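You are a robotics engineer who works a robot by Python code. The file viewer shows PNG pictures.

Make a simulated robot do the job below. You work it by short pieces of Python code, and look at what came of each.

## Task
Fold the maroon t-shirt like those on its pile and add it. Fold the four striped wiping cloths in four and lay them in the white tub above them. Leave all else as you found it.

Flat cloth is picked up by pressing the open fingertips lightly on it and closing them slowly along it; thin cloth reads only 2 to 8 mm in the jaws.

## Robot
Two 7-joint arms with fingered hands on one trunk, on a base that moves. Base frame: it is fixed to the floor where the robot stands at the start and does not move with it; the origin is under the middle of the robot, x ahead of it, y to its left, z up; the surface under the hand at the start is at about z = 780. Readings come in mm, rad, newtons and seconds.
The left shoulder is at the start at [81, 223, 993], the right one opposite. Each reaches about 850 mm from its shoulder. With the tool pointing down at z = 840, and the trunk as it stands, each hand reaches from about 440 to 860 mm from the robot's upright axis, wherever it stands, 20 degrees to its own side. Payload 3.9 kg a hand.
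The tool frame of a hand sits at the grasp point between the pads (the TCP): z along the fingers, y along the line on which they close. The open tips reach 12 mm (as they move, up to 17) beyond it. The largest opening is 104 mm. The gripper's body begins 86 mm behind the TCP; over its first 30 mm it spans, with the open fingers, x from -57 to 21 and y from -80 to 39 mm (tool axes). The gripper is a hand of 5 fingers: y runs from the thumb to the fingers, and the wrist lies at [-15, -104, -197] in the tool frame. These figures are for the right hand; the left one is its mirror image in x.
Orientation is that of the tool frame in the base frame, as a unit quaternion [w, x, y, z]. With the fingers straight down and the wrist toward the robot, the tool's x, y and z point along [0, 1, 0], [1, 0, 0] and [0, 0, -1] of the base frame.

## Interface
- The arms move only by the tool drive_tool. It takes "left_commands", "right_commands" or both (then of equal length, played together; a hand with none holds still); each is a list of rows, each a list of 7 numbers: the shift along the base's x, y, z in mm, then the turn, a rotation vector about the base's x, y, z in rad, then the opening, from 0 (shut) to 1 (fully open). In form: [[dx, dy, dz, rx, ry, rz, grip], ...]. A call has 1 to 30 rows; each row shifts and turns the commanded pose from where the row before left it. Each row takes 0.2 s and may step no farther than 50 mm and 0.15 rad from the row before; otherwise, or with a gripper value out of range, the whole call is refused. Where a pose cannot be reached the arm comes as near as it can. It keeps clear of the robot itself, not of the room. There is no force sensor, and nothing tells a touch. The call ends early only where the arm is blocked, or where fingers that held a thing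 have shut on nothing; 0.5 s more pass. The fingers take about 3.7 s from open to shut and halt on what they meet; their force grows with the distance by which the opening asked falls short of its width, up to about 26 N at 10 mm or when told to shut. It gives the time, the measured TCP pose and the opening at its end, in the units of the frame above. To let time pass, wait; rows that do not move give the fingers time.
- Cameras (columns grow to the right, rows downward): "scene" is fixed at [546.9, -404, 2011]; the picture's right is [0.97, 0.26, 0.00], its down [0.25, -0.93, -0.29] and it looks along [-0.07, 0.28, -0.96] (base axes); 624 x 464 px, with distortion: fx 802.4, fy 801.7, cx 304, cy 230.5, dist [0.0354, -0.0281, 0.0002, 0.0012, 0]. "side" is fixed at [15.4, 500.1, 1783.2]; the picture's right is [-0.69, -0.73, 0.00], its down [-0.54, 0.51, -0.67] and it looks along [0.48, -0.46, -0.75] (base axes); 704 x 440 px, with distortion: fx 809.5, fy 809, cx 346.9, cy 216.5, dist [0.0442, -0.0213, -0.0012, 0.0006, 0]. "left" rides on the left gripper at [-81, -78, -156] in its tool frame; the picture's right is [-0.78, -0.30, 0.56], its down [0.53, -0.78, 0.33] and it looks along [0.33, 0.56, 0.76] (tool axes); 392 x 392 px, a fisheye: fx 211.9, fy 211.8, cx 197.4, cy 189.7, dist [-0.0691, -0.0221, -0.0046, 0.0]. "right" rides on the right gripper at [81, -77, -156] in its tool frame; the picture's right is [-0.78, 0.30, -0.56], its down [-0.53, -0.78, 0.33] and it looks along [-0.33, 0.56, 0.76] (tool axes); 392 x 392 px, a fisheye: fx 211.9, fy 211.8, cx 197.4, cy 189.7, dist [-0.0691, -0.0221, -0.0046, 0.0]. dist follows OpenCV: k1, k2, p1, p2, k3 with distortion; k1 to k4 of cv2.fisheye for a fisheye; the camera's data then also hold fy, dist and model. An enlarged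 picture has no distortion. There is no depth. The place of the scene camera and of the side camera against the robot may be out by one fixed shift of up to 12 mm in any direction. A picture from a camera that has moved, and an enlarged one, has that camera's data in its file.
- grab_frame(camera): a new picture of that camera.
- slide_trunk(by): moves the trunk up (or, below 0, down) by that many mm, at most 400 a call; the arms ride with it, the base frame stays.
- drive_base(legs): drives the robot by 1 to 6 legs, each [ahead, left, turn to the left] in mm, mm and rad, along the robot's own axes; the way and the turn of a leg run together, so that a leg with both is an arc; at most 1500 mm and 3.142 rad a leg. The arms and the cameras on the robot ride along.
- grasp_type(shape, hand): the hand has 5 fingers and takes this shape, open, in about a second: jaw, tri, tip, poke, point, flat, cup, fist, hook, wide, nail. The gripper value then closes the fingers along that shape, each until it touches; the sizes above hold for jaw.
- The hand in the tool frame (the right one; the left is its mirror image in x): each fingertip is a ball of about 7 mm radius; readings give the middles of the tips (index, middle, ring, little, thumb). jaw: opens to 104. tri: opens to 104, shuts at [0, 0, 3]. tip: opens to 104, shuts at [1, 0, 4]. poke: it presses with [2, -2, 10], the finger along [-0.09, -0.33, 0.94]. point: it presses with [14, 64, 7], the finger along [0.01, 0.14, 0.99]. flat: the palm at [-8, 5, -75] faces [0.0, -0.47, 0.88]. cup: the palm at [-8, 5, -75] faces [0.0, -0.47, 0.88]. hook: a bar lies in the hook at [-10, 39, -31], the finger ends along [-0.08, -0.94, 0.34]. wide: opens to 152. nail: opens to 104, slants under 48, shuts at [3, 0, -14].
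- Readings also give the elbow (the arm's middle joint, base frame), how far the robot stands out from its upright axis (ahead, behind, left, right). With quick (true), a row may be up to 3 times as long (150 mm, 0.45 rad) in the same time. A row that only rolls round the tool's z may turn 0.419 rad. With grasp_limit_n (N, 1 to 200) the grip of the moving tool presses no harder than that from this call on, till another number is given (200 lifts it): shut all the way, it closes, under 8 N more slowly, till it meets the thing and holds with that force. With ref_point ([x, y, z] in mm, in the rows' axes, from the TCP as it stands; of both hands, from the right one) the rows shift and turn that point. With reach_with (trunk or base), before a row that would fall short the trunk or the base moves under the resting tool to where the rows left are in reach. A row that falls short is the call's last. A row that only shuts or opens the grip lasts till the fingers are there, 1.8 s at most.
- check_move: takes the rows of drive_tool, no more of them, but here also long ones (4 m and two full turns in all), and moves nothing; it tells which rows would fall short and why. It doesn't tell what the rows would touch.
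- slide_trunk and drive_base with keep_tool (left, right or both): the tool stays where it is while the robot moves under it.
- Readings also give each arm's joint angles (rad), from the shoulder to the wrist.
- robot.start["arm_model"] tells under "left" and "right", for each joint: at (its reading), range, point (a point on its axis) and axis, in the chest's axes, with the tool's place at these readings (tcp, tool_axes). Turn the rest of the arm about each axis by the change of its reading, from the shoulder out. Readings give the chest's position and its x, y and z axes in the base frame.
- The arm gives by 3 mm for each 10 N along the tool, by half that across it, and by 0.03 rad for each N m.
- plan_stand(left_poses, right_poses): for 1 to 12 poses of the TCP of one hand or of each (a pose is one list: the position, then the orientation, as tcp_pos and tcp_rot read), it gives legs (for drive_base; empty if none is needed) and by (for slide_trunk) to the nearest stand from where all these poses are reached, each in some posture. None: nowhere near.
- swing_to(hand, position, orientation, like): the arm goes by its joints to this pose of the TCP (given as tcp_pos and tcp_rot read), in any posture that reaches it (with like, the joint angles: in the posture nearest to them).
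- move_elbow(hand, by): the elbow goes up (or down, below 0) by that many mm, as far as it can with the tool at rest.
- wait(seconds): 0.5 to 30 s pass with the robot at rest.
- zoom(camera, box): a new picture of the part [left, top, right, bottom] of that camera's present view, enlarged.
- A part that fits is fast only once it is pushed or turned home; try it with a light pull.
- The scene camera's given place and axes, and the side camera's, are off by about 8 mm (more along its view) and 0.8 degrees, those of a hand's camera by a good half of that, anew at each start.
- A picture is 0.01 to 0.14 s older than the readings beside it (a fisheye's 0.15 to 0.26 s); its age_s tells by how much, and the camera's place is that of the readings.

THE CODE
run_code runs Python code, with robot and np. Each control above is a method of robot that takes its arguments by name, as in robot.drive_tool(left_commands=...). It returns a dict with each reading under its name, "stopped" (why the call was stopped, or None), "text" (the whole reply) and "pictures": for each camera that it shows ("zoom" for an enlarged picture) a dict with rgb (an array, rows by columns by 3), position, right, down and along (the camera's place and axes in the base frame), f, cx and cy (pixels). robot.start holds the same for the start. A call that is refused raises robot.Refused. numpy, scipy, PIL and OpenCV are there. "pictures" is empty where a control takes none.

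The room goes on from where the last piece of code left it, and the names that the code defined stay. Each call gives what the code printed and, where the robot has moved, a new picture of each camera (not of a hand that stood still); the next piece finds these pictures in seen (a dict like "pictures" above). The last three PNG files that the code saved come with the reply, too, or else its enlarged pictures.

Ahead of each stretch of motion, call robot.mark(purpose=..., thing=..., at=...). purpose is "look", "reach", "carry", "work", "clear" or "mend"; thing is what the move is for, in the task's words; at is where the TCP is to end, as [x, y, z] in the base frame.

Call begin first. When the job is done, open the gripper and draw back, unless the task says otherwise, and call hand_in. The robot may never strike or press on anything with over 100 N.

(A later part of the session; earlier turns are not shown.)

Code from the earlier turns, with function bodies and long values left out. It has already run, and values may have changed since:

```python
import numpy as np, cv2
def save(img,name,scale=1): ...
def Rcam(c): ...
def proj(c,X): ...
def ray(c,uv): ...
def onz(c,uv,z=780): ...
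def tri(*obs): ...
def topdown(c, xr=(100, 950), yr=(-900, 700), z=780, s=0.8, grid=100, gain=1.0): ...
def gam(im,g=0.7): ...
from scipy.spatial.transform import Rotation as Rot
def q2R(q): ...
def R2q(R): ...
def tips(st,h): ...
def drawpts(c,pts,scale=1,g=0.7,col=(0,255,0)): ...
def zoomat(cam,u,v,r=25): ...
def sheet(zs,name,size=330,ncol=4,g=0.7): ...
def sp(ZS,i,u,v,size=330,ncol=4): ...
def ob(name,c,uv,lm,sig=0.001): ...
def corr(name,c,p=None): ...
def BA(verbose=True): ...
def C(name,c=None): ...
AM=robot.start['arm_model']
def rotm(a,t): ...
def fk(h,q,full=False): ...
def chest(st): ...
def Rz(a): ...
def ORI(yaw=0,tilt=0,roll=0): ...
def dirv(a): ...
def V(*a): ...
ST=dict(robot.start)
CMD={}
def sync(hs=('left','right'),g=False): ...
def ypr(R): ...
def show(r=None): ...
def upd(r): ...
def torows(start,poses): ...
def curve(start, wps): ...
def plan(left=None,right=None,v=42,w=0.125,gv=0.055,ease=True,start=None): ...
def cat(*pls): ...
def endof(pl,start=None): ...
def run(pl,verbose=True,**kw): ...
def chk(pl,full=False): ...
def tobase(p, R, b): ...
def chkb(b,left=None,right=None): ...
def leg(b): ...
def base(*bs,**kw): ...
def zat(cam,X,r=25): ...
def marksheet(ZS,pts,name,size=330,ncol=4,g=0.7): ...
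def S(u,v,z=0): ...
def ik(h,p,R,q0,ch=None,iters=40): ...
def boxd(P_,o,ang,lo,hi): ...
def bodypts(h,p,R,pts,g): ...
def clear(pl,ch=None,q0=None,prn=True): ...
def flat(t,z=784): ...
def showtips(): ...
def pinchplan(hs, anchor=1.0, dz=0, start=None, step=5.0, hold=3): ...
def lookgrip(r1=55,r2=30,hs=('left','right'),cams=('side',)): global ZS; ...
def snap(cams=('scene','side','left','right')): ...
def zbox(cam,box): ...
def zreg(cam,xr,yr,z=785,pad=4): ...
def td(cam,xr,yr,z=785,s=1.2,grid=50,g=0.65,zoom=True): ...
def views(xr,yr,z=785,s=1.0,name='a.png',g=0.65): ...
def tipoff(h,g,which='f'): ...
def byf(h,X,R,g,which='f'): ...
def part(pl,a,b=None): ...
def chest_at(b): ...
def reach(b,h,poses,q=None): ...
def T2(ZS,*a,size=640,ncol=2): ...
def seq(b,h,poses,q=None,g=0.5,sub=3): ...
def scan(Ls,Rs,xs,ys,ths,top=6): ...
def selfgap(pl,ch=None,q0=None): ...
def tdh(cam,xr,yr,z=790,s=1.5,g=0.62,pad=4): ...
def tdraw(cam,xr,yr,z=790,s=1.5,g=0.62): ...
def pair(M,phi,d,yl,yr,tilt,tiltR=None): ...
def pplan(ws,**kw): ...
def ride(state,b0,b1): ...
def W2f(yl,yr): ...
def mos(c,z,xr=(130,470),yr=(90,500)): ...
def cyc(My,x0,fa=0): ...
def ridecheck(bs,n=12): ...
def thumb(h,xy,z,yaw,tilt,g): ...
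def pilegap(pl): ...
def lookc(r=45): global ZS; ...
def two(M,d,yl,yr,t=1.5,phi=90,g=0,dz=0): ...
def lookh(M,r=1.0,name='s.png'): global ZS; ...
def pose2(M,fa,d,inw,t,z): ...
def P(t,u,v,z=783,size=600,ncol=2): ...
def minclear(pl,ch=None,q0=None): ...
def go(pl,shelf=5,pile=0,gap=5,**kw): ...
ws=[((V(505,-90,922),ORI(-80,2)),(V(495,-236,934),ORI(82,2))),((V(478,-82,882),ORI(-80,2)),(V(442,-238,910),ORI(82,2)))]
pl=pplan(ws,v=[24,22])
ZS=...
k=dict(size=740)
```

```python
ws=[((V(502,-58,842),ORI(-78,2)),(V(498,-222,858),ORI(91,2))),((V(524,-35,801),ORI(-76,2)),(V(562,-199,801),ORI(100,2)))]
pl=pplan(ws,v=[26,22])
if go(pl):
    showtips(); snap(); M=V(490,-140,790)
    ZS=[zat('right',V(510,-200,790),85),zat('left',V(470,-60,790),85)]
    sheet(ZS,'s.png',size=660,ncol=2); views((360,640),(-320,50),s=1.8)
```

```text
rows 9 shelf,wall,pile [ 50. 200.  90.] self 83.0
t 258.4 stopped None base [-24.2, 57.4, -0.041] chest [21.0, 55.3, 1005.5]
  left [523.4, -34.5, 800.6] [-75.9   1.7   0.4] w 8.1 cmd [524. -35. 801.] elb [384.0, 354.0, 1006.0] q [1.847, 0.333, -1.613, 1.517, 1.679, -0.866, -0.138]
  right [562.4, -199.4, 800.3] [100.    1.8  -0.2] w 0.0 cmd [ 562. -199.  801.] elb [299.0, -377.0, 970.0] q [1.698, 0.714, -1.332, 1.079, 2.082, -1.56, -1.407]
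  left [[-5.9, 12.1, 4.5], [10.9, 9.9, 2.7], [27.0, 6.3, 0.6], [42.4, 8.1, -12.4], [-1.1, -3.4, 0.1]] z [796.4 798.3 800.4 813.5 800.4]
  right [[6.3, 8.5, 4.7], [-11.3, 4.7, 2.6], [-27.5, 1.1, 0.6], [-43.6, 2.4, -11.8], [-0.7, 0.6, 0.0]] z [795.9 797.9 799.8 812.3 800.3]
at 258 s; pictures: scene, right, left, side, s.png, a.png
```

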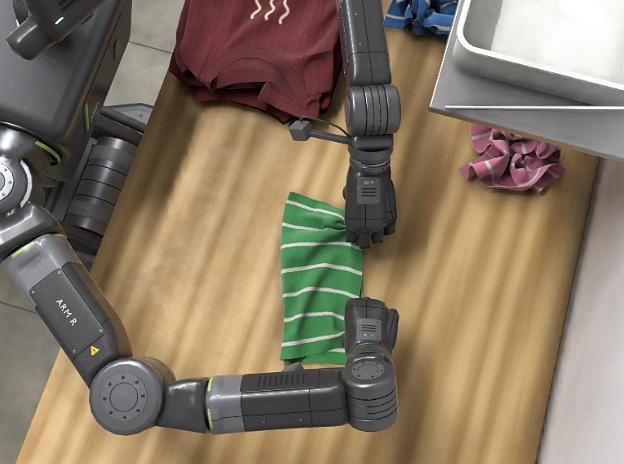

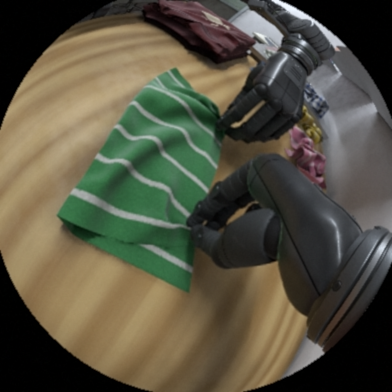

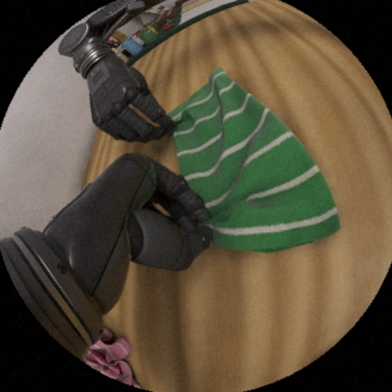

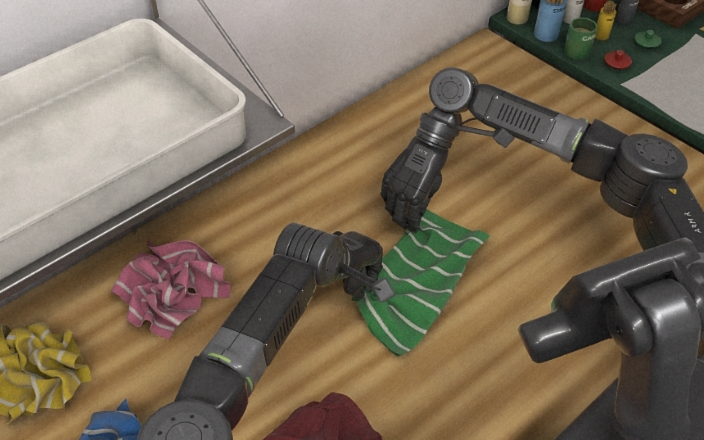

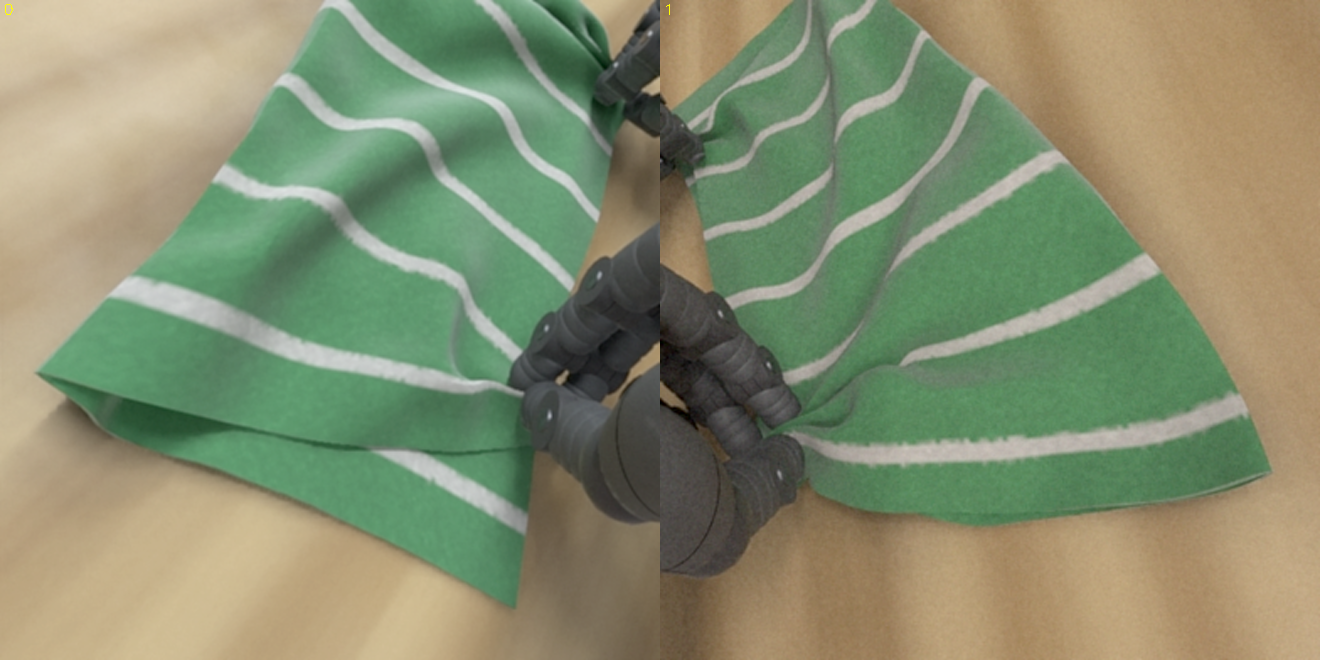

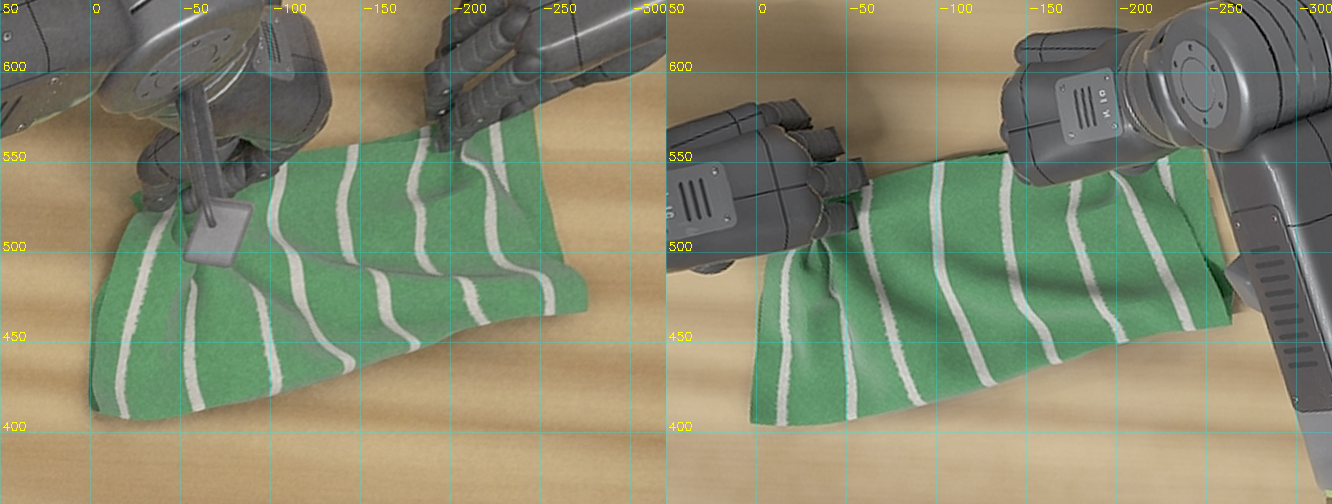

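```python
def unpinch(gs,anchor=-1,step=5.0,start=None):
    start=CMD if start is None else start
    n=int(np.ceil(max(gs.values())*104/step)); out={}
    for h in gs:
        p,R,g=start[h]; y=R[:,1].copy(); y[2]=0; a=anchor[h] if isinstance(anchor,dict) else anchor
        out[h]=[(p+a*y*(gs[h]*104-4)/2*(i/n),R,0.04+(gs[h]-0.04)*i/n) for i in range(1,n+1)]
        out[h]+=[out[h][-1]]
    return out
p1=plan(left=[(V(527,-35,791.8),ORI(-78,3.2))],right=[(V(566,-199,792.2),ORI(101,3.2))],v=6,ease=False)
p2=unpinch({'left':0.40,'right':0.30},start=endof(p1))
e=endof(p2)
robot.mark(purpose='clear',thing='green striped cloth',at=[540,-120,850])
p3=plan(left=[(e['left'][0]+V(-2,0,18),),(e['left'][0]+V(-25,0,55),ORI(-76,2),0.45)],right=[(e['right'][0]+V(0,0,18),),(e['right'][0]+V(-5,0,55),ORI(98,2),0.4)],v=[14,26],ease=False,start=e)
if go(cat(p1,p2,p3)):
    snap(); ZS=[zat('right',V(510,-170,790),85),zat('left',V(470,-90,790),85)]
    sheet(ZS,'s.png',size=660,ncol=2); views((360,640),(-320,50),s=1.8)
```

```text
rows 16 shelf,wall,pile [ 60. 190.  79.] self 88.0
t 262.8 stopped None base [-24.2, 57.4, -0.041] chest [21.2, 55.4, 1005.1]
  left [497.7, -16.8, 846.6] [-76.1   2.    0.1] w 44.6 cmd [498.1 -16.6 846.8] elb [375.0, 379.0, 1031.0] q [1.93, 0.412, -1.578, 1.649, 1.716, -0.918, -0.066]
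  right [564.2, -212.5, 847.2] [98.1  2.  -0. ] w 40.9 cmd [ 563.6 -212.3  847.2] elb [299.0, -380.0, 993.0] q [1.784, 0.723, -1.328, 1.045, 2.11, -1.628, -1.361]
at 263 s; pictures: scene, right, left, side, s.png, a.png
```

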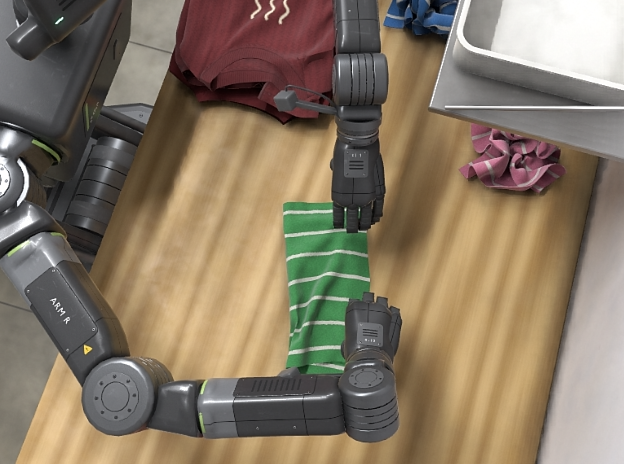

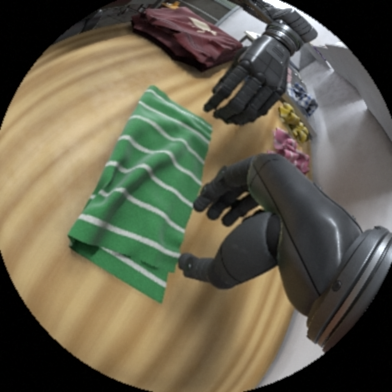

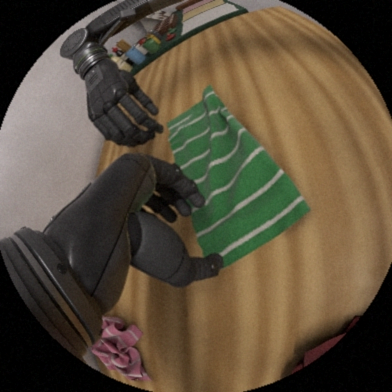

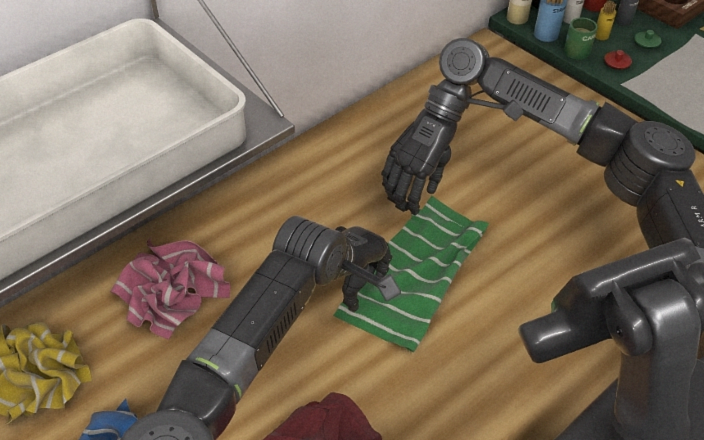

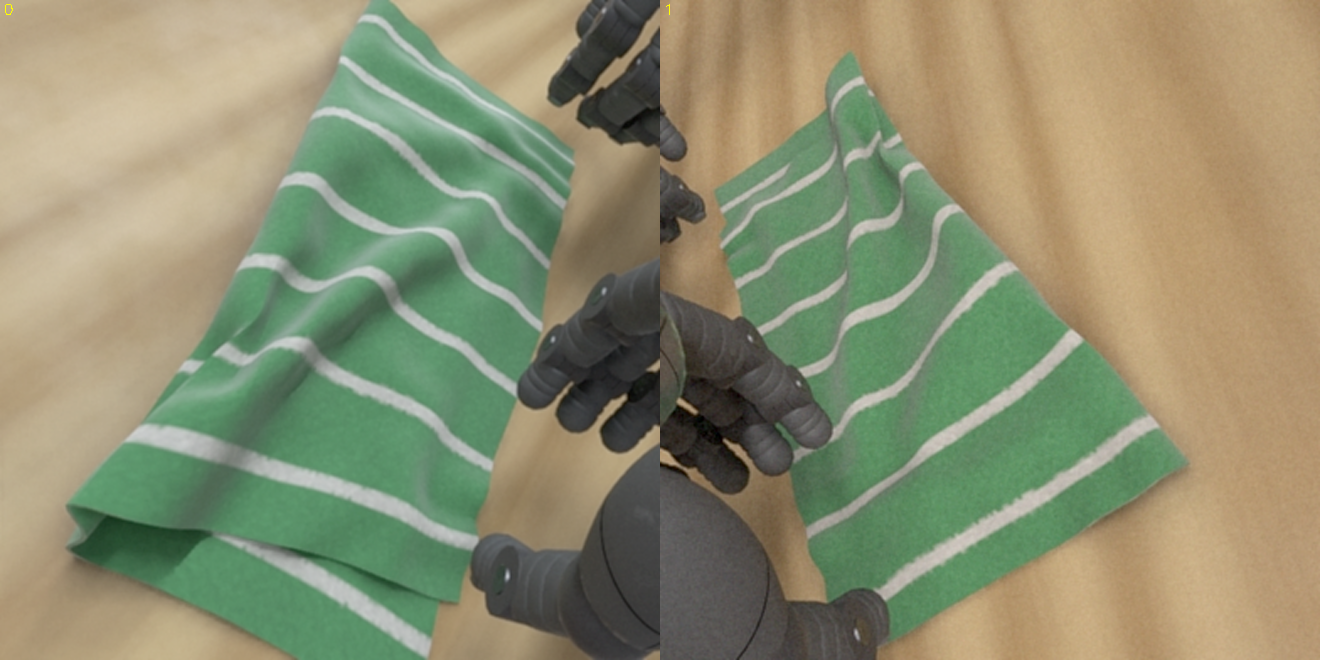

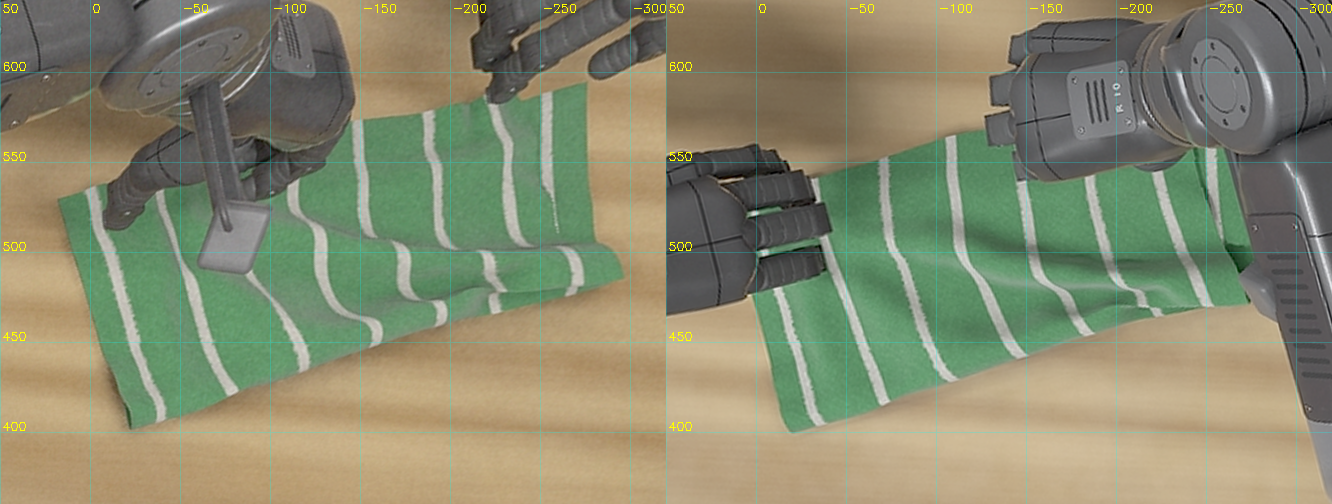

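```python
def LEAN(R,th): return rotm([0,1,0],-np.radians(th))@R   # fingers forward about base y
def pq(p,R): return [float(x) for x in p]+[float(x) for x in R2q(R)]
def tubposes(far,y0=125,y1=245,xn=645,xf=738,lean=25,dl=15,dr=10,tl=30,tr=0):
    xs={'left':xf,'right':xn} if far=='left' else {'left':xn,'right':xf}
    RL=LEAN(ORI(-90+dl,tl),lean); RR=LEAN(ORI(90-dr,tr),lean)
    return {h:[(V(xs[h],y,z),R) for y,z in[(y0+15,1335),(y0,1265),(y1,1168)]] for h,R in(('left',RL),('right',RR))}
for far in('left','right'):
  for lean in(15,30):
    T=tubposes(far,lean=lean)
    r=robot.plan_stand(left_poses=[pq(*x) for x in T['left']],right_poses=[pq(*x) for x in T['right']])
    print(far,lean,r['text'][:300])
```

```text
left 15 legs: None
by: None
left 30 legs: [[150.0, 75.0, 0.0], [0.0, 0.0, 0.262]]
by: 200.0
right 15 legs: [[150.0, 75.0, 0.0], [0.0, 0.0, 0.262]]
by: 200.0
right 30 legs: [[150.0, 75.0, 0.0], [0.0, 0.0, 0.262]]
by: 200.0
at 263 s; pictures: scene, side
```

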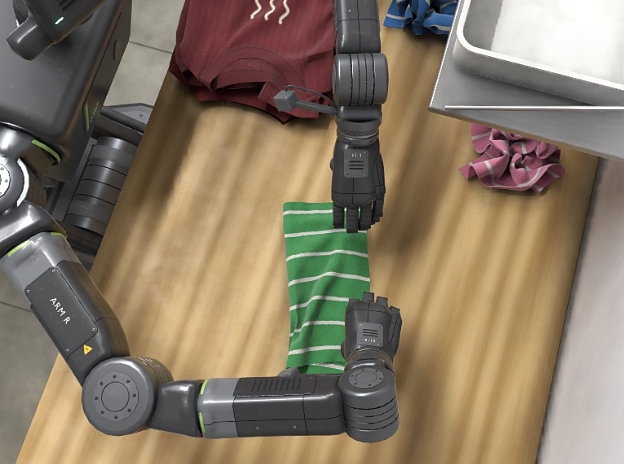

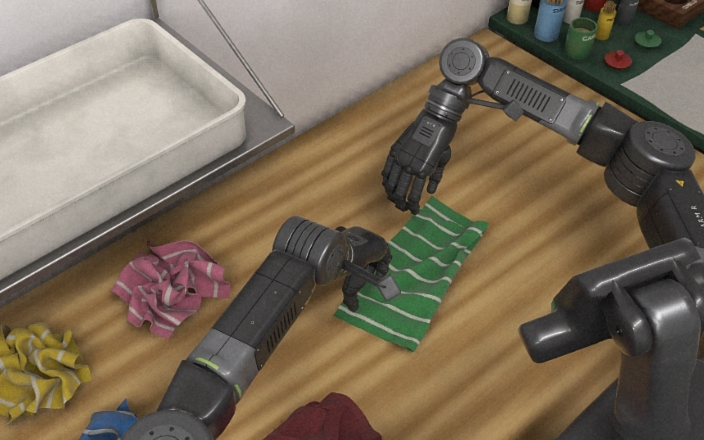

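```python
import time
R=ORI(0,30)
def probe(x,z):
    r=robot.plan_stand(left_poses=[pq(V(x,265,z),R)]); return r.get('legs'),r.get('by')
t0=time.time()
for z in(1000,1170,1300,1400):
    lo,hi=600,1000; by=None
    while hi-lo>10:
        m=(lo+hi)/2; l,b=probe(m,z)
        if l is not None and len(l)==0: lo,by=m,b
        else: hi=m
    w=V(lo,265,z)+R@V(15,-104,-197); print(z,lo,by,'wrist',w.round(),round(time.time()-t0))
ch=chest(ST); print('shoulder now',(ch[0]+ch[1]@V(37,223.3,0)).round())
```

```text
1000 756.25 0.0 wrist [ 568.  280. 1119.] 1
1170 687.5 100.0 wrist [ 499.  280. 1289.] 2
1300 650.0 200.0 wrist [ 461.  280. 1419.] 4
1400 600 None wrist [ 411.  280. 1519.] 5
shoulder now [ 65. 277. 996.]
at 263 s; pictures: scene, side
```

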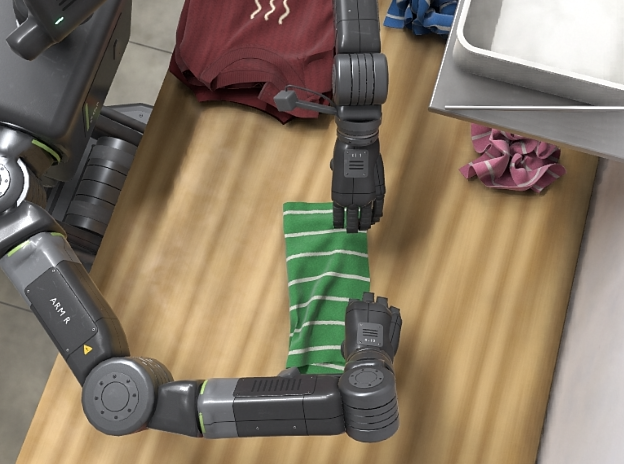

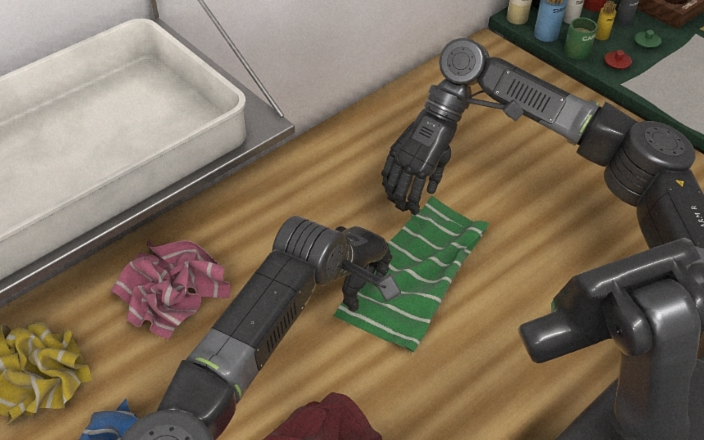

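```python
def cm(h,p,R):
    return robot.check_move(**{h+'_commands':torows(CMD[h],[(np.asarray(p,float),R,CMD[h][2])])})['text']
R=ORI(-30,30)
for z in(1170,1330):
  for x in(700,760,820):
    t=cm('left',V(x,170,z),R); w=V(x,170,z)+R@V(15,-104,-197); print(z,x,w.round(),t.replace('\n',' | ')[:420]); print()
```

```text
1170 700 [ 544.  277. 1289.] every row is in reach | left fingertips at the last pose, as now bent (base frame): [[722.0, 150.0, 1182.0], [730.0, 165.0, 1181.0], [737.0, 180.0, 1185.0], [740.0, 195.0, 1196.0], [678.0, 182.0, 1152.0]]

1170 760 [ 604.  277. 1289.] every row is in reach | left fingertips at the last pose, as now bent (base frame): [[782.0, 150.0, 1182.0], [790.0, 165.0, 1181.0], [797.0, 180.0, 1185.0], [800.0, 195.0, 1196.0], [738.0, 182.0, 1152.0]]

1170 820 [ 664.  277. 1289.] left hand would fall short: row 1 (row 1: the arm is stretched; short by 60.0 mm and 0.105 rad; no clear posture reaches the last pose from here; it does with the base 100.0 mm ahead and 0.0 to the left; it does with the tool turned by [0.087, -0.489, 0.192] rad about the base axes; with reach_with the robot looks for a place from which the rows are in reach) | left fingertips at the last pose, as now bent (base fram

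1330 700 [ 544.  277. 1449.] left hand would fall short: row 1 (row 1: the arm is stretched; short by 46.0 mm and 0.07 rad; the last pose is in reach with the trunk moved by 100.0 mm; with reach_with the robot looks for a place from which the rows are in reach) | left fingertips at the last pose, as now bent (base frame): [[722.0, 150.0, 1342.0], [730.0, 165.0, 1341.0], [737.0, 180.0, 1345.0], [740.0, 195.0, 1356.0], [678.0, 182.0, 1312.0]]

1330 760 [ 604.  277. 1449.] left hand would fall short: row 1 (row 1: the arm is stretched; short by 120.0 mm and 0.192 rad; no clear posture reaches the last pose from here; it does with the base 100.0 mm ahead and 0.0 to the left and the trunk moved by 150.0; with reach_with the robot looks for a place from which the rows are in reach) | left fingertips at the last pose, as now bent (base frame): [[782.0, 150.0, 1342.0], [790.0, 165.0, 1341.0

1330 820 [ 664.  277. 1449.] left hand would fall short: row 1 (row 1: the arm is stretched; short by 192.0 mm and 0.279 rad; no clear posture reaches the last pose from here; it does with the base 200.0 mm ahead and 0.0 to the left and the trunk moved by 150.0; with reach_with the robot looks for a place from which the rows are in reach) | left fingertips at the last pose, as now bent (base frame): [[842.0, 150.0, 1342.0], [850.0, 165.0, 1341.0
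at 263 s; pictures: scene, side
```

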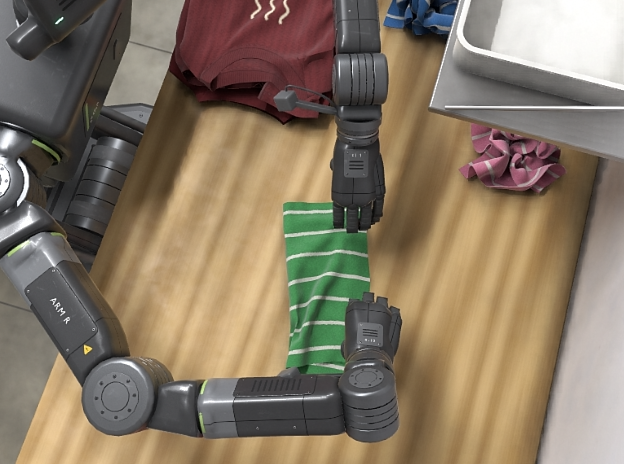

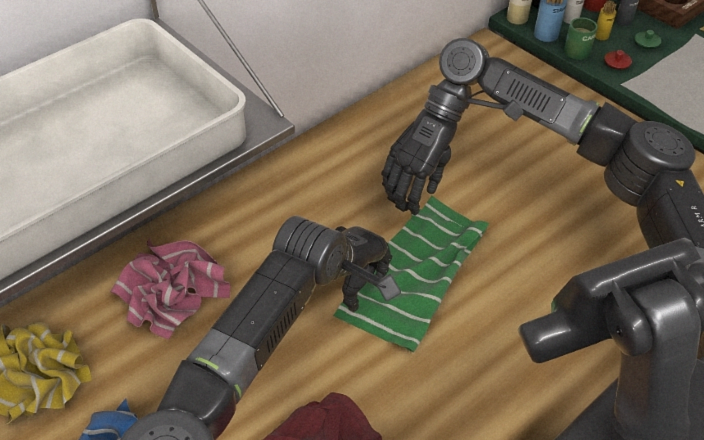

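```python
import re
for z in(1100,1170,1250,1330,1400):
    lo,hi=560,860; info=None
    while hi-lo>5:
        m=(lo+hi)/2; t=cm('left',V(m,170,z),R)
        mm=re.search(r'in reach with the trunk moved by (-?[\d.]+)',t)
        if t.startswith('every') or mm: lo=m; info=mm.group(1) if mm else '0'
        else: hi=m
    w=V(lo,170,z)+R@V(15,-104,-197); print(z,round(lo),info,'wrist',w.round(),'dist to present shoulder',np.linalg.norm(w-V(65,277,996)).round())
```

```text
1100 813 0 wrist [ 657.  277. 1219.] dist to present shoulder 633.0
1170 785 50.0 wrist [ 629.  277. 1289.] dist to present shoulder 636.0
1250 776 250.0 wrist [ 620.  277. 1369.] dist to present shoulder 668.0
1330 757 250.0 wrist [ 601.  277. 1449.] dist to present shoulder 702.0
1400 729 250.0 wrist [ 573.  277. 1519.] dist to present shoulder 729.0
at 263 s; pictures: scene, side
```

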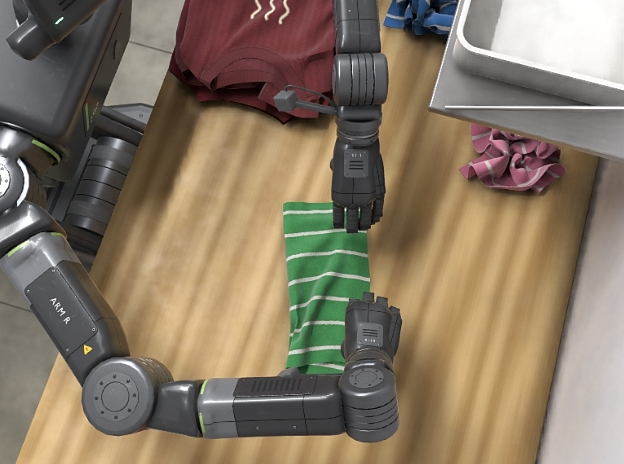

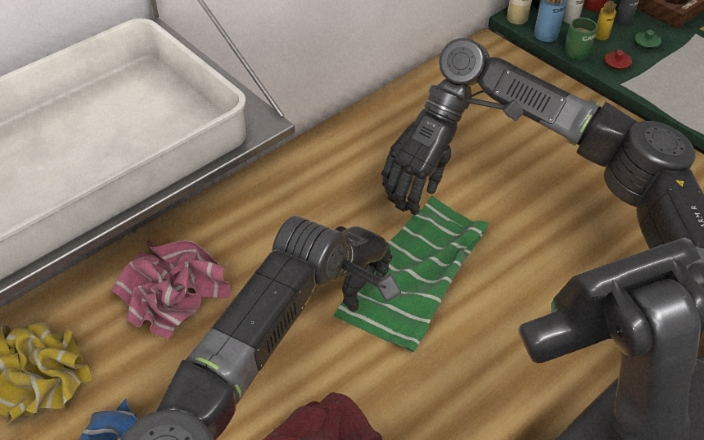

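```python
def chest_hi(b,pitch=3,sx=24,sz=1246):
    Rm=rotm([0,0,1],b[2])@rotm([0,1,0],np.radians(pitch)); sh=V(b[0],b[1],0)+rotm([0,0,1],b[2])@V(sx,0,sz)
    return sh-Rm@V(37,0,0),Rm
def tubd(X):
    o=V(580,29,0); bs=[(V(0,0,1121),V(320,700,1143)),(V(5,45,1140),V(14,600,1200)),(V(224,45,1140),V(234,600,1200)),(V(5,45,1140),V(234,58,1200))]
    d=np.min([boxd(X,o,-2.2,lo,hi) for lo,hi in bs[1:]],0)
    a,b_=V(600,35,1145),V(875,25,1420); t=np.clip((X-a)@(b_-a)/((b_-a)@(b_-a)),0,1); dr=np.linalg.norm(X-(a+t[:,None]*(b_-a)),axis=1)-3
    return np.minimum(d,dr),boxd(X,o,-2.2,*bs[0])
def seq2(ch,W,q0,g=0.05,sub=3,skip=1):
    # W: {hand:[(p,R)..]}; returns joint margins, ik error, self gap, tub gap
    q={h:np.array(q0[h],float) for h in W}; prev={}
    for h in W:
        p,Rr=fk(h,q[h]); prev[h]=(ch[0]+ch[1]@p,ch[1]@Rr)
    worst={h:(9,0) for h in W}; err=0; sg=999; tg=999
    for k in range(len(W['left'])):
        for s in np.arange(1,sub+1)/sub:
            B={}
            for h in W:
                p,R=W[h][k]; p0,Rr=prev[h]; pp=p0+(p-p0)*s; RR=Rot.from_rotvec(Rot.from_matrix(R@Rr.T).as_rotvec()*s).as_matrix()@Rr
                q[h],ep,er,pts=ik(h,pp,RR,q[h],ch,15); rg=np.array(AM[h]['range'])
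                if k>=skip or s==1:
                    m=np.minimum(q[h]-rg[:,0],rg[:,1]-q[h]); m[3]=min(q[h][3]-0.45,rg[3,1]-q[h][3])
                    if m.min()<worst[h][0]: worst[h]=(round(float(m.min()),2),int(m.argmin()+1))
                    err=max(err,ep+300*er); B[h]=bodypts(h,pp,RR,pts,g); d,ds=tubd(B[h][0]); tg=min(tg,(d-B[h][1]).min(),(ds-B[h][1])[4:].min())
            if len(B)==2: sg=min(sg,(np.linalg.norm(B['left'][0][:,None]-B['right'][0][None],axis=2)-B['left'][1][:,None]-B['right'][1][None]).min())
        for h in W: prev[h]=W[h][k]
    return worst,round(float(err)),round(float(sg)),round(float(tg)),q
Q0={h:ST[h+'_joint angles'] for h in('left','right')}
for far,bs in(('left',[(50,130,-0.1),(50,160,-0.2),(80,160,-0.1),(80,190,0)]),('right',[(50,150,0.15),(50,120,0.3),(80,150,0.15),(80,190,0)])):
  for b in bs:
    for lean,dl,dr in[(20,10,10),(30,0,0),(30,15,10)]:
        T=tubposes(far,xn=645,xf=742,lean=lean,dl=dl,dr=dr)
        W={h:[(T[h][0][0]+V(-180,0,-20),T[h][0][1])]+T[h] for h in T}
        print(far,b,(lean,dl,dr),seq2(chest_hi(b),W,Q0)[:4])
```

```text
left (50, 130, -0.1) (20, 10, 10) ({'left': (0.06, 4), 'right': (0.27, 4)}, 0, 6, 3)
left (50, 130, -0.1) (30, 0, 0) ({'left': (-0.32, 4), 'right': (0.37, 2)}, 1, 9, -4)
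left (50, 130, -0.1) (30, 15, 10) ({'left': (0.46, 4), 'right': (0.41, 2)}, 0, -1, -16)
left (50, 160, -0.2) (20, 10, 10) ({'left': (0.3, 4), 'right': (0.1, 4)}, 0, 6, 3)
left (50, 160, -0.2) (30, 0, 0) ({'left': (0.16, 4), 'right': (0.29, 4)}, 0, 9, -4)
left (50, 160, -0.2) (30, 15, 10) ({'left': (0.57, 4), 'right': (0.35, 2)}, 0, -1, -16)
left (80, 160, -0.1) (20, 10, 10) ({'left': (0.37, 4), 'right': (0.49, 2)}, 0, 6, 3)
left (80, 160, -0.1) (30, 0, 0) ({'left': (0.25, 4), 'right': (0.52, 2)}, 0, 9, -4)
left (80, 160, -0.1) (30, 15, 10) ({'left': (0.55, 4), 'right': (0.54, 4)}, 0, -1, -16)
left (80, 190, 0) (20, 10, 10) ({'left': (0.09, 4), 'right': (0.58, 4)}, 0, 6, 3)
left (80, 190, 0) (30, 0, 0) ({'left': (-0.19, 4), 'right': (0.52, 4)}, 0, 9, -4)
left (80, 190, 0) (30, 15, 10) ({'left': (0.47, 4), 'right': (0.45, 4)}, 0, -1, -16)
right (50, 150, 0.15) (20, 10, 10) ({'left': (0.47, 4), 'right': (-0.32, 4)}, 4, 21, -5)
right (50, 150, 0.15) (30, 0, 0) ({'left': (0.36, 4), 'right': (0.07, 4)}, 0, 12, 1)
right (50, 150, 0.15) (30, 15, 10) ({'left': (0.5, 4), 'right': (0.3, 4)}, 0, 16, -17)
right (50, 120, 0.3) (20, 10, 10) ({'left': (0.17, 4), 'right': (0.19, 4)}, 0, 21, -5)
right (50, 120, 0.3) (30, 0, 0) ({'left': (-0.03, 4), 'right': (0.36, 4)}, 0, 12, 1)
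right (50, 120, 0.3) (30, 15, 10) ({'left': (0.5, 2), 'right': (0.51, 4)}, 0, 16, -17)
right (80, 150, 0.15) (20, 10, 10) ({'left': (0.54, 4), 'right': (0.22, 4)}, 0, 21, -5)
right (80, 150, 0.15) (30, 0, 0) ({'left': (0.59, 4), 'right': (0.38, 4)}, 0, 12, 1)
right (80, 150, 0.15) (30, 15, 10) ({'left': (0.4, 4), 'right': (0.53, 4)}, 0, 16, -17)
right (80, 190, 0) (20, 10, 10) ({'left': (0.46, 4), 'right': (-0.32, 4)}, 2, 21, -5)
right (80, 190, 0) (30, 0, 0) ({'left': (0.5, 4), 'right': (0.1, 4)}, 0, 12, 1)
right (80, 190, 0) (30, 15, 10) ({'left': (0.32, 4), 'right': (0.32, 4)}, 0, 16, -17)
at 263 s; pictures: none, as the robot has not moved
```

```python
def sbs(M,fa,d=86,psi=25,rho=8,t=2.3,g=None,lean=0):
    M=np.asarray(M,float); l=dirv(fa+90); K=rotm(l,-np.radians(lean))
    a=(M+l*d/2,K@ORI(fa-psi,t,-rho)); b=(M-l*d/2,K@ORI(fa+psi,t,rho))
    return (a,b) if g is None else (a+(g,),b+(g,))
a,b_=sbs((500,0,792),0)
print('cam L',(a[0]+a[1]@V(-81,-78,-156)).round(),'cam R',(b_[0]+b_[1]@V(81,-77,-156)).round())
print('tips R',np.array([(b_[0]+b_[1]@V(*t)) for t in[(6,35,4),(-11,35,4),(-27,35,0),(0,-36,3)]]).round(1))
c=V(503,-132,0); fa=-76; res=[]
for bx in(-120,-80,-40,0):
  for by in(0,60,120,180):
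    for th in(-0.3,-0.5,-0.7,-0.9):
        P_=[sbs(c+V(0,0,850),fa),sbs(c+V(0,0,792),fa),sbs(c+V(-25,-25,930),fa+10),sbs(c+V(-60,-30,1050),fa+30)]
        o=[seq((bx,by,th),h,[p[i] for p in P_],g=0.3,sub=2) for i,h in enumerate(('left','right'))]
        res.append((min(o[0][0],o[1][0])-max(o[0][2],o[1][2])/100,(bx,by,th),o[0][:4],o[1][:4]))
for r in sorted(res,key=lambda r:-r[0])[:14]: print(r[1:])
```

```text
cam L [399.  26. 954.] cam R [400. -25. 955.]
tips R [[529.1 -22.3 790.3]
 [536.3 -37.5 787.9]
 [543.1 -52.4 789.6]
 [467.3 -57.8 787.6]]
((-40, 180, -0.7), (0.65, 1, 0, -13), (0.51, 2, 0, 153))
((0, 180, -0.7), (0.62, 1, 0, -21), (0.5, 6, 0, 153))
((0, 120, -0.7), (0.62, 1, 0, -20), (0.41, 6, 0, 153))
((-80, 180, -0.7), (0.49, 4, 0, -6), (0.4, 2, 0, 153))
((-80, 120, -0.5), (0.39, 4, 0, -6), (0.44, 6, 0, 153))
((-40, 120, -0.7), (0.64, 1, 0, -13), (0.39, 2, 0, 153))
((-40, 180, -0.5), (0.39, 4, 0, -6), (0.45, 6, 0, 153))
((-80, 60, -0.5), (0.61, 4, 0, -6), (0.38, 6, 0, 153))
((0, 180, -0.5), (0.64, 4, 0, -14), (0.38, 6, 0, 153))
((-40, 120, -0.5), (0.65, 4, 0, -8), (0.37, 6, 0, 153))
((0, 180, -0.9), (0.61, 1, 0, -23), (0.34, 2, 0, 153))
((0, 60, -0.7), (0.61, 1, 0, -18), (0.32, 2, 0, 153))
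((-120, 60, -0.5), (0.31, 4, 0, -6), (0.35, 2, 0, 153))
((-40, 60, -0.5), (0.66, 1, 0, -8), (0.3, 6, 0, 153))
at 263 s; pictures: none, as the robot has not moved
```

```python
b=ST['robot x, y, heading']
def sb2(M,fa,d,yl,yr,rl,rr,t=2.3,g=0.55):
    M=np.asarray(M,float); l=dirv(fa+90)
    return (M+l*d/2,ORI(yl,t,-rl),g),(M-l*d/2,ORI(yr,t,rr),g)
for yl,yr,rl,rr in[(-101,-51,8,8),(-94,-45,7,9),(-90,-42,5,10),(-98,-46,4,9)]:
    ws=[((V(560,-60,850),ORI(-85,2,-3),0.5),(V(480,-230,865),ORI(25,2,4),0.5)),sb2(c+V(0,0,828),-73,86,yl,yr,rl,rr),sb2(c+V(0,0,792),-73,86,yl,yr,rl,rr),sb2(c+V(-40,-20,900),-65,86,yl+8,yr+8,rl,rr)]
    pl=pplan(ws,w=0.14); t=chk(pl); m=minclear(pl)
    print((yl,yr,rl,rr),t[:230].replace('\n',' '),'| self',selfgap(pl).min(),'shelf',m['left'][:,0].min().round())
    print('   ',[seq(b,h,[w[i][:2] for w in ws],g=.5)[:3] for i,h in enumerate(('left','right'))])
```

```text
(-101, -51, 8, 8) every row is in reach left fingertips at the last pose, as now bent (base frame): [[494.0, -165.0, 898.0], [510.0, -165.0, 896.0], [528.0, -167.0, 897.0], [543.0, -168.0, 907.0], [503.0, -104.0, 896.0]] right fingertips at the las | self 7.0 shelf 3.0
    [(0.11, 4, 0), (0.04, 6, 0)]
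(-94, -45, 7, 9) every row is in reach left fingertips at the last pose, as now bent (base frame): [[498.0, -165.0, 898.0], [514.0, -163.0, 896.0], [532.0, -163.0, 898.0], [547.0, -162.0, 908.0], [499.0, -103.0, 895.0]] right fingertips at the las | self 5.0 shelf 8.0
    [(0.3, 2, 0), (0.13, 6, 0)]
(-90, -42, 5, 10) every row is in reach left fingertips at the last pose, as now bent (base frame): [[500.0, -166.0, 898.0], [517.0, -163.0, 896.0], [534.0, -161.0, 899.0], [549.0, -160.0, 910.0], [497.0, -104.0, 896.0]] right fingertips at the las | self 0.0 shelf 13.0
    [(0.36, 2, 0), (0.13, 4, 0)]
(-98, -46, 4, 9) every row is in reach left fingertips at the last pose, as now bent (base frame): [[495.0, -165.0, 898.0], [512.0, -164.0, 896.0], [530.0, -165.0, 899.0], [544.0, -166.0, 910.0], [501.0, -103.0, 896.0]] right fingertips at the las | self 3.0 shelf 11.0
    [(0.3, 2, 0), (0.11, 6, 0)]
at 263 s; pictures: scene, side
```

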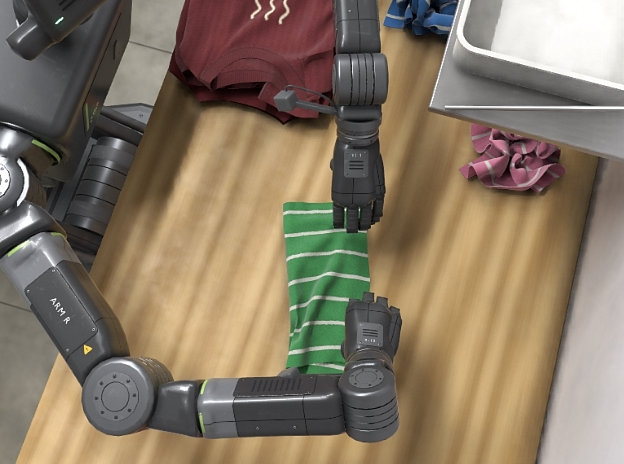

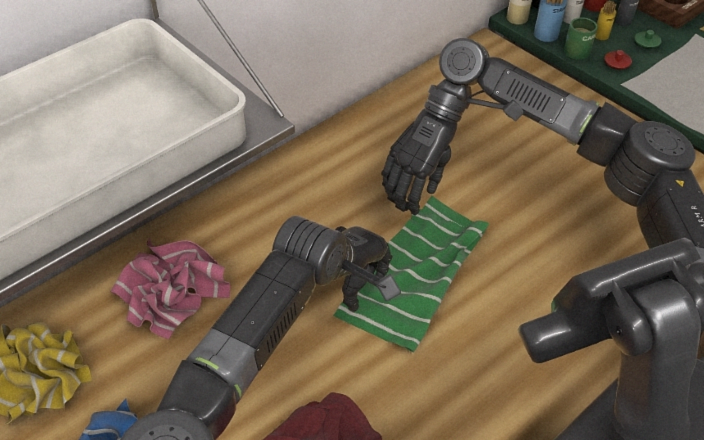

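```python
def lev(h,xy,zc,yaw,rho,g,extra=0.5,tmax=7.5):
    m=1 if h=='right' else -1; o=7.3+52*g
    tm,tt=V(-11*m,o,4),V(0,-o-1,3); best=None
    for t in np.arange(0,tmax+.01,0.1):
        R=ORI(yaw,t,m*rho); e=(R@tm)[2]-(R@tt)[2]-extra
        if best is None or abs(e)<best[0]: best=(abs(e),R)
    R=best[1]; z=zc-((R@tm)[2]+(R@tt)[2])/2
    return (V(xy[0],xy[1],z),R,g)
def levpinch(spec,g0,zc=787.0,step=5.0,hold=3):
    n=int(np.ceil(g0*104/step)); out={}
    for h,(xy,yaw,rho) in spec.items():
        out[h]=[lev(h,xy,zc,yaw,rho,g0*(1-i/n)) for i in range(1,n+1)]; out[h]+=[out[h][-1]]*hold
    return out
def up(w,dz): return (w[0]+V(0,0,dz),)+tuple(w[1:])
G2=0.62
spec={'left':((548,-118),-90,12),'right':((464.5,-141),-53,12)}
W0={h:lev(h,spec[h][0],787,spec[h][1],spec[h][2],G2) for h in spec}
pa=plan(left=[(V(562,-70,852),ORI(-84,2,-7),0.55),up(W0['left'],34)],right=[(V(478,-225,862),ORI(22,2,5),0.55),up(W0['right'],34)],w=0.14)
pb=plan(left=[up(W0['left'],9),W0['left']],right=[up(W0['right'],9),W0['right']],v=[14,6],ease=False,start=endof(pa))
pc=levpinch(spec,G2)
pl=cat(pa,pb,pc); print(chk(pl)[:300]); print(selfgap(pl)); print(minclear(pl)['left'][:,0].min())
print([seq(b,h,[w[:2] for w in pl[h][::3]],g=.5,sub=1)[:3] for h in('left','right')],[ypr(W0[h][1]) for h in W0],ypr(pc['left'][-1][1]))
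im=tdh('scene',(380,620),(-300,40),z=788,s=2.6)
for h in W0:
    m=1 if h=='right' else -1; o=7.3+52*G2
    for t in[(6*m,o,4),(-11*m,o,4),(-27*m,o,0),(0,-o-1,3)]:
        X=W0[h][0]+W0[h][1]@V(*t); cv2.circle(im,(int((40-X[1])*2.6),int((620-X[0])*2.6)),8,(255,0,0) if h=='left' else (0,0,255),2); print(h,X.round(1))
save(im,'a.png')
```

```text
every row is in reach
left fingertips at the last pose, as now bent (base frame): [[541.0, -150.0, 793.0], [558.0, -149.0, 789.0], [575.0, -150.0, 790.0], [591.0, -150.0, 799.0], [547.0, -88.0, 784.0]]
right fingertips at the last pose, as now bent (base frame): [[487.0, -159.0, 792.0], [474.0, -171
[97. 89. 83. 79. 78. 78. 79. 80. 81. 81. 81. 79. 75. 71. 65. 59. 51. 38. 18.  9.  9.  9.  9.  9.  9.  9. 10. 10. 11. 12. 12. 14. 15. 17. 18. 18. 18. 18. 18.
 18.]
11.913486838470703
[(0.23, 4, 0), (0.05, 6, 0)] [array([-90. ,   2.7, -12. ]), array([-53. ,   2.7,  12. ])] [-90.    7.5 -12. ]
left [ 541.3 -157.6  790.8]
left [ 557.9 -157.8  787.3]
left [ 574.4 -157.8  787.8]
left [547.4 -77.6 786.7]
right [ 493.7 -168.6  790.8]
right [ 480.5 -178.8  787.3]
right [ 467.3 -188.6  787.8]
right [ 440.7 -108.4  786.7]
at 263 s; pictures: scene, side, a.png
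```

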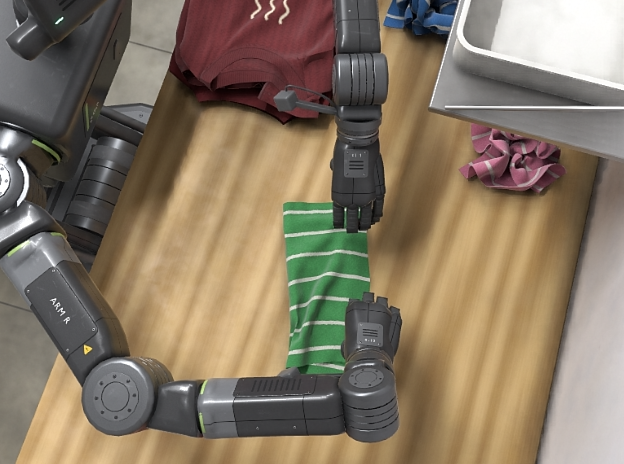

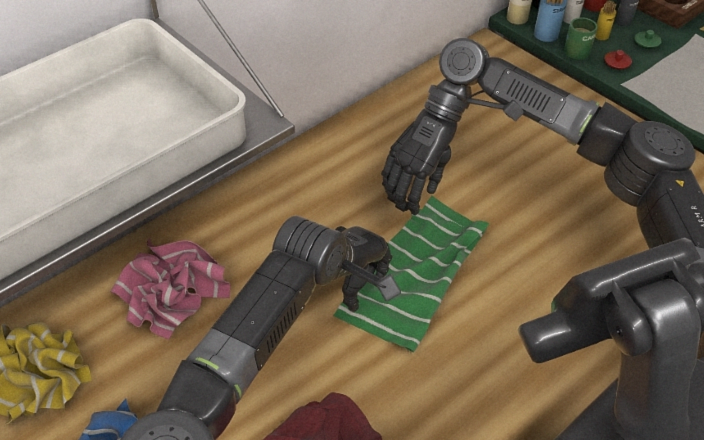

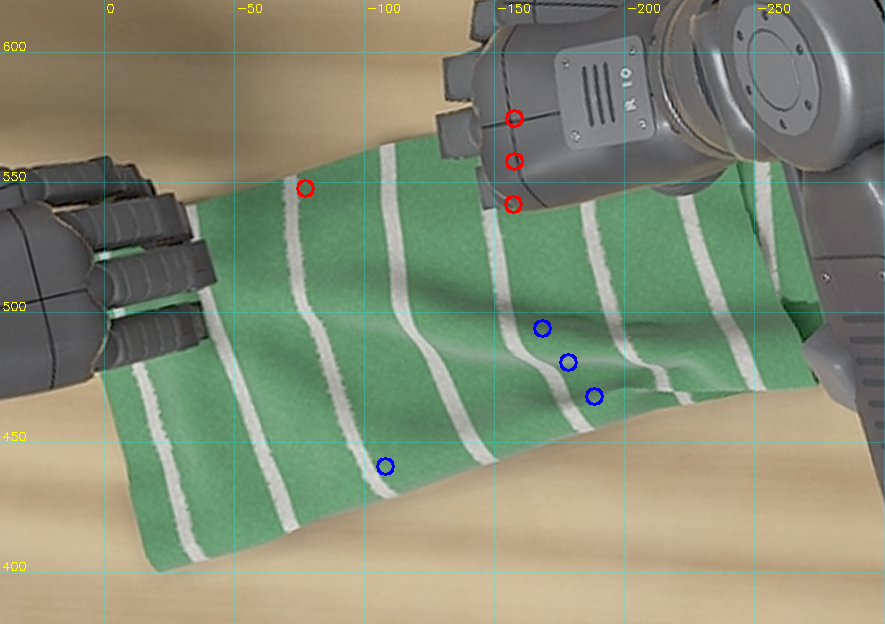

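```python
spec={'left':((545.5,-117),-90,12),'right':((463,-141),-51,12)}
W0={h:lev(h,spec[h][0],787,spec[h][1],spec[h][2],G2) for h in spec}
pa=plan(left=[(V(560,-70,852),ORI(-84,2,-7),0.55),up(W0['left'],30)],right=[(V(478,-225,862),ORI(22,2,5),0.55),up(W0['right'],30)],w=0.14)
pb=plan(left=[up(W0['left'],8),W0['left']],right=[up(W0['right'],8),W0['right']],v=[14,6],ease=False,start=endof(pa))
pc=levpinch(spec,G2)
robot.mark(purpose='reach',thing='green striped cloth: middle line for the second fold',at=[504,-129,792])
if go(cat(pa,pb)):
    showtips()
    if go(pc,grasp_limit_n=15):
        showtips(); snap(); ZA=[zat(h,ST[h+'_tcp_pos'],70) for h in('left','right')]
        robot.mark(purpose='work',thing='green striped cloth: second fold',at=[460,-150,950])
        pd=plan(left=[(CMD['left'][0]+V(-6,-3,30),)],right=[(CMD['right'][0]+V(-6,-3,30),)],v=12,ease=False)
        go(pd); showtips(); snap(); M=V(500,-130,800)
        ZS=ZA+[zat('left',ST['left_tcp_pos'],70),zat('right',ST['right_tcp_pos'],70),zat('scene',M,105),zat('side',M,110)]
        sheet(ZS,'s.png',size=560,ncol=2)
```

```text
rows 23 shelf,wall,pile [ 12. 204.  59.] self 11.0
t 267.8 stopped None base [-24.2, 57.4, -0.041] chest [19.4, 55.2, 1005.9]
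  left [545.5, -117.8, 794.3] [-90.    2.5 -11.7] w 63.5 cmd [ 545.5 -117.   791.6] elb [385.0, 211.0, 973.0] q [1.733, -0.106, -1.428, 0.719, 2.016, -1.218, -0.754]
  right [463.0, -141.7, 793.8] [-51.1   2.4  11.9] w 62.6 cmd [ 463.  -141.   791.6] elb [294.0, -385.0, 1009.0] q [1.873, 0.745, -1.695, 2.244, 0.922, -1.831, 2.363]
  left [[-6.0, 38.1, 4.2], [11.4, 38.8, 4.6], [28.4, 39.1, 0.6], [42.2, 41.5, -12.3], [1.0, -39.9, 3.1]] z [793.1 789.2 789.7 799.6 789.3]
  right [[5.4, 38.1, 4.5], [-11.1, 37.6, 2.4], [-27.7, 39.1, 0.2], [-42.5, 41.8, -12.1], [-0.2, -40.1, 3.3]] z [792.1 790.7 789.5 798.6 788.9]
rows 16 shelf,wall,pile [ 83. 205.  47.] self 12.0
t 272.0 stopped None base [-24.2, 57.4, -0.041] chest [19.9, 55.3, 1005.5]
  left [545.2, -118.7, 793.4] [-89.9   7.6 -11.6] w 9.0 cmd [ 545.5 -117.   791.6] elb [387.0, 230.0, 960.0] q [1.693, -0.049, -1.389, 0.801, 2.026, -1.157, -0.773]
  right [464.0, -142.0, 793.9] [-51.    7.5  11.9] w 9.3 cmd [ 463.  -141.   791.6] elb [303.0, -373.0, 1017.0] q [1.908, 0.7, -1.768, 2.262, 0.867, -1.876, 2.414]
  left [[-7.6, 11.7, 3.9], [11.0, 9.8, 2.0], [26.7, 8.2, 0.2], [42.5, 10.0, -12.1], [-0.7, -0.9, -1.1]] z [792.7 790.6 789.  798.  794.5]
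  right [[6.3, 13.5, 4.3], [-11.3, 13.8, 3.2], [-27.2, 10.2, 1.0], [-42.6, 11.0, -12.0], [2.0, -1.3, 0.1]] z [792.8 790.3 788.7 798.3 794. ]
rows 3 shelf,wall,pile [ 61. 208.  51.] self 21.0
t 273.6 stopped None base [-24.2, 57.4, -0.041] chest [20.8, 55.2, 1005.7]
  left [539.5, -120.4, 821.5] [-89.8   7.4 -11.7] w 8.1 cmd [ 539.5 -120.   821.6] elb [390.0, 236.0, 986.0] q [1.775, -0.03, -1.466, 0.85, 2.124, -1.138, -0.73]
  right [457.1, -144.6, 821.8] [-51.1   7.1  11.9] w 7.4 cmd [ 457.  -144.   821.6] elb [296.0, -375.0, 1052.0] q [2.046, 0.707, -1.81, 2.295, 0.986, -1.852, 2.435]
  left [[-7.6, 11.7, 3.9], [11.4, 8.4, 1.7], [27.4, 6.7, -0.6], [42.8, 8.7, -11.4], [-0.7, -0.9, -1.1]] z [820.7 818.6 817.4 825.  822.6]
  right [[4.6, 13.6, 3.8], [-10.4, 12.1, 4.4], [-27.6, 6.5, -0.3], [-42.6, 9.2, -12.2], [1.9, -2.1, 0.7]] z [820.7 816.9 817.3 826.1 821.2]
at 274 s; pictures: scene, right, left, side, s.png
```

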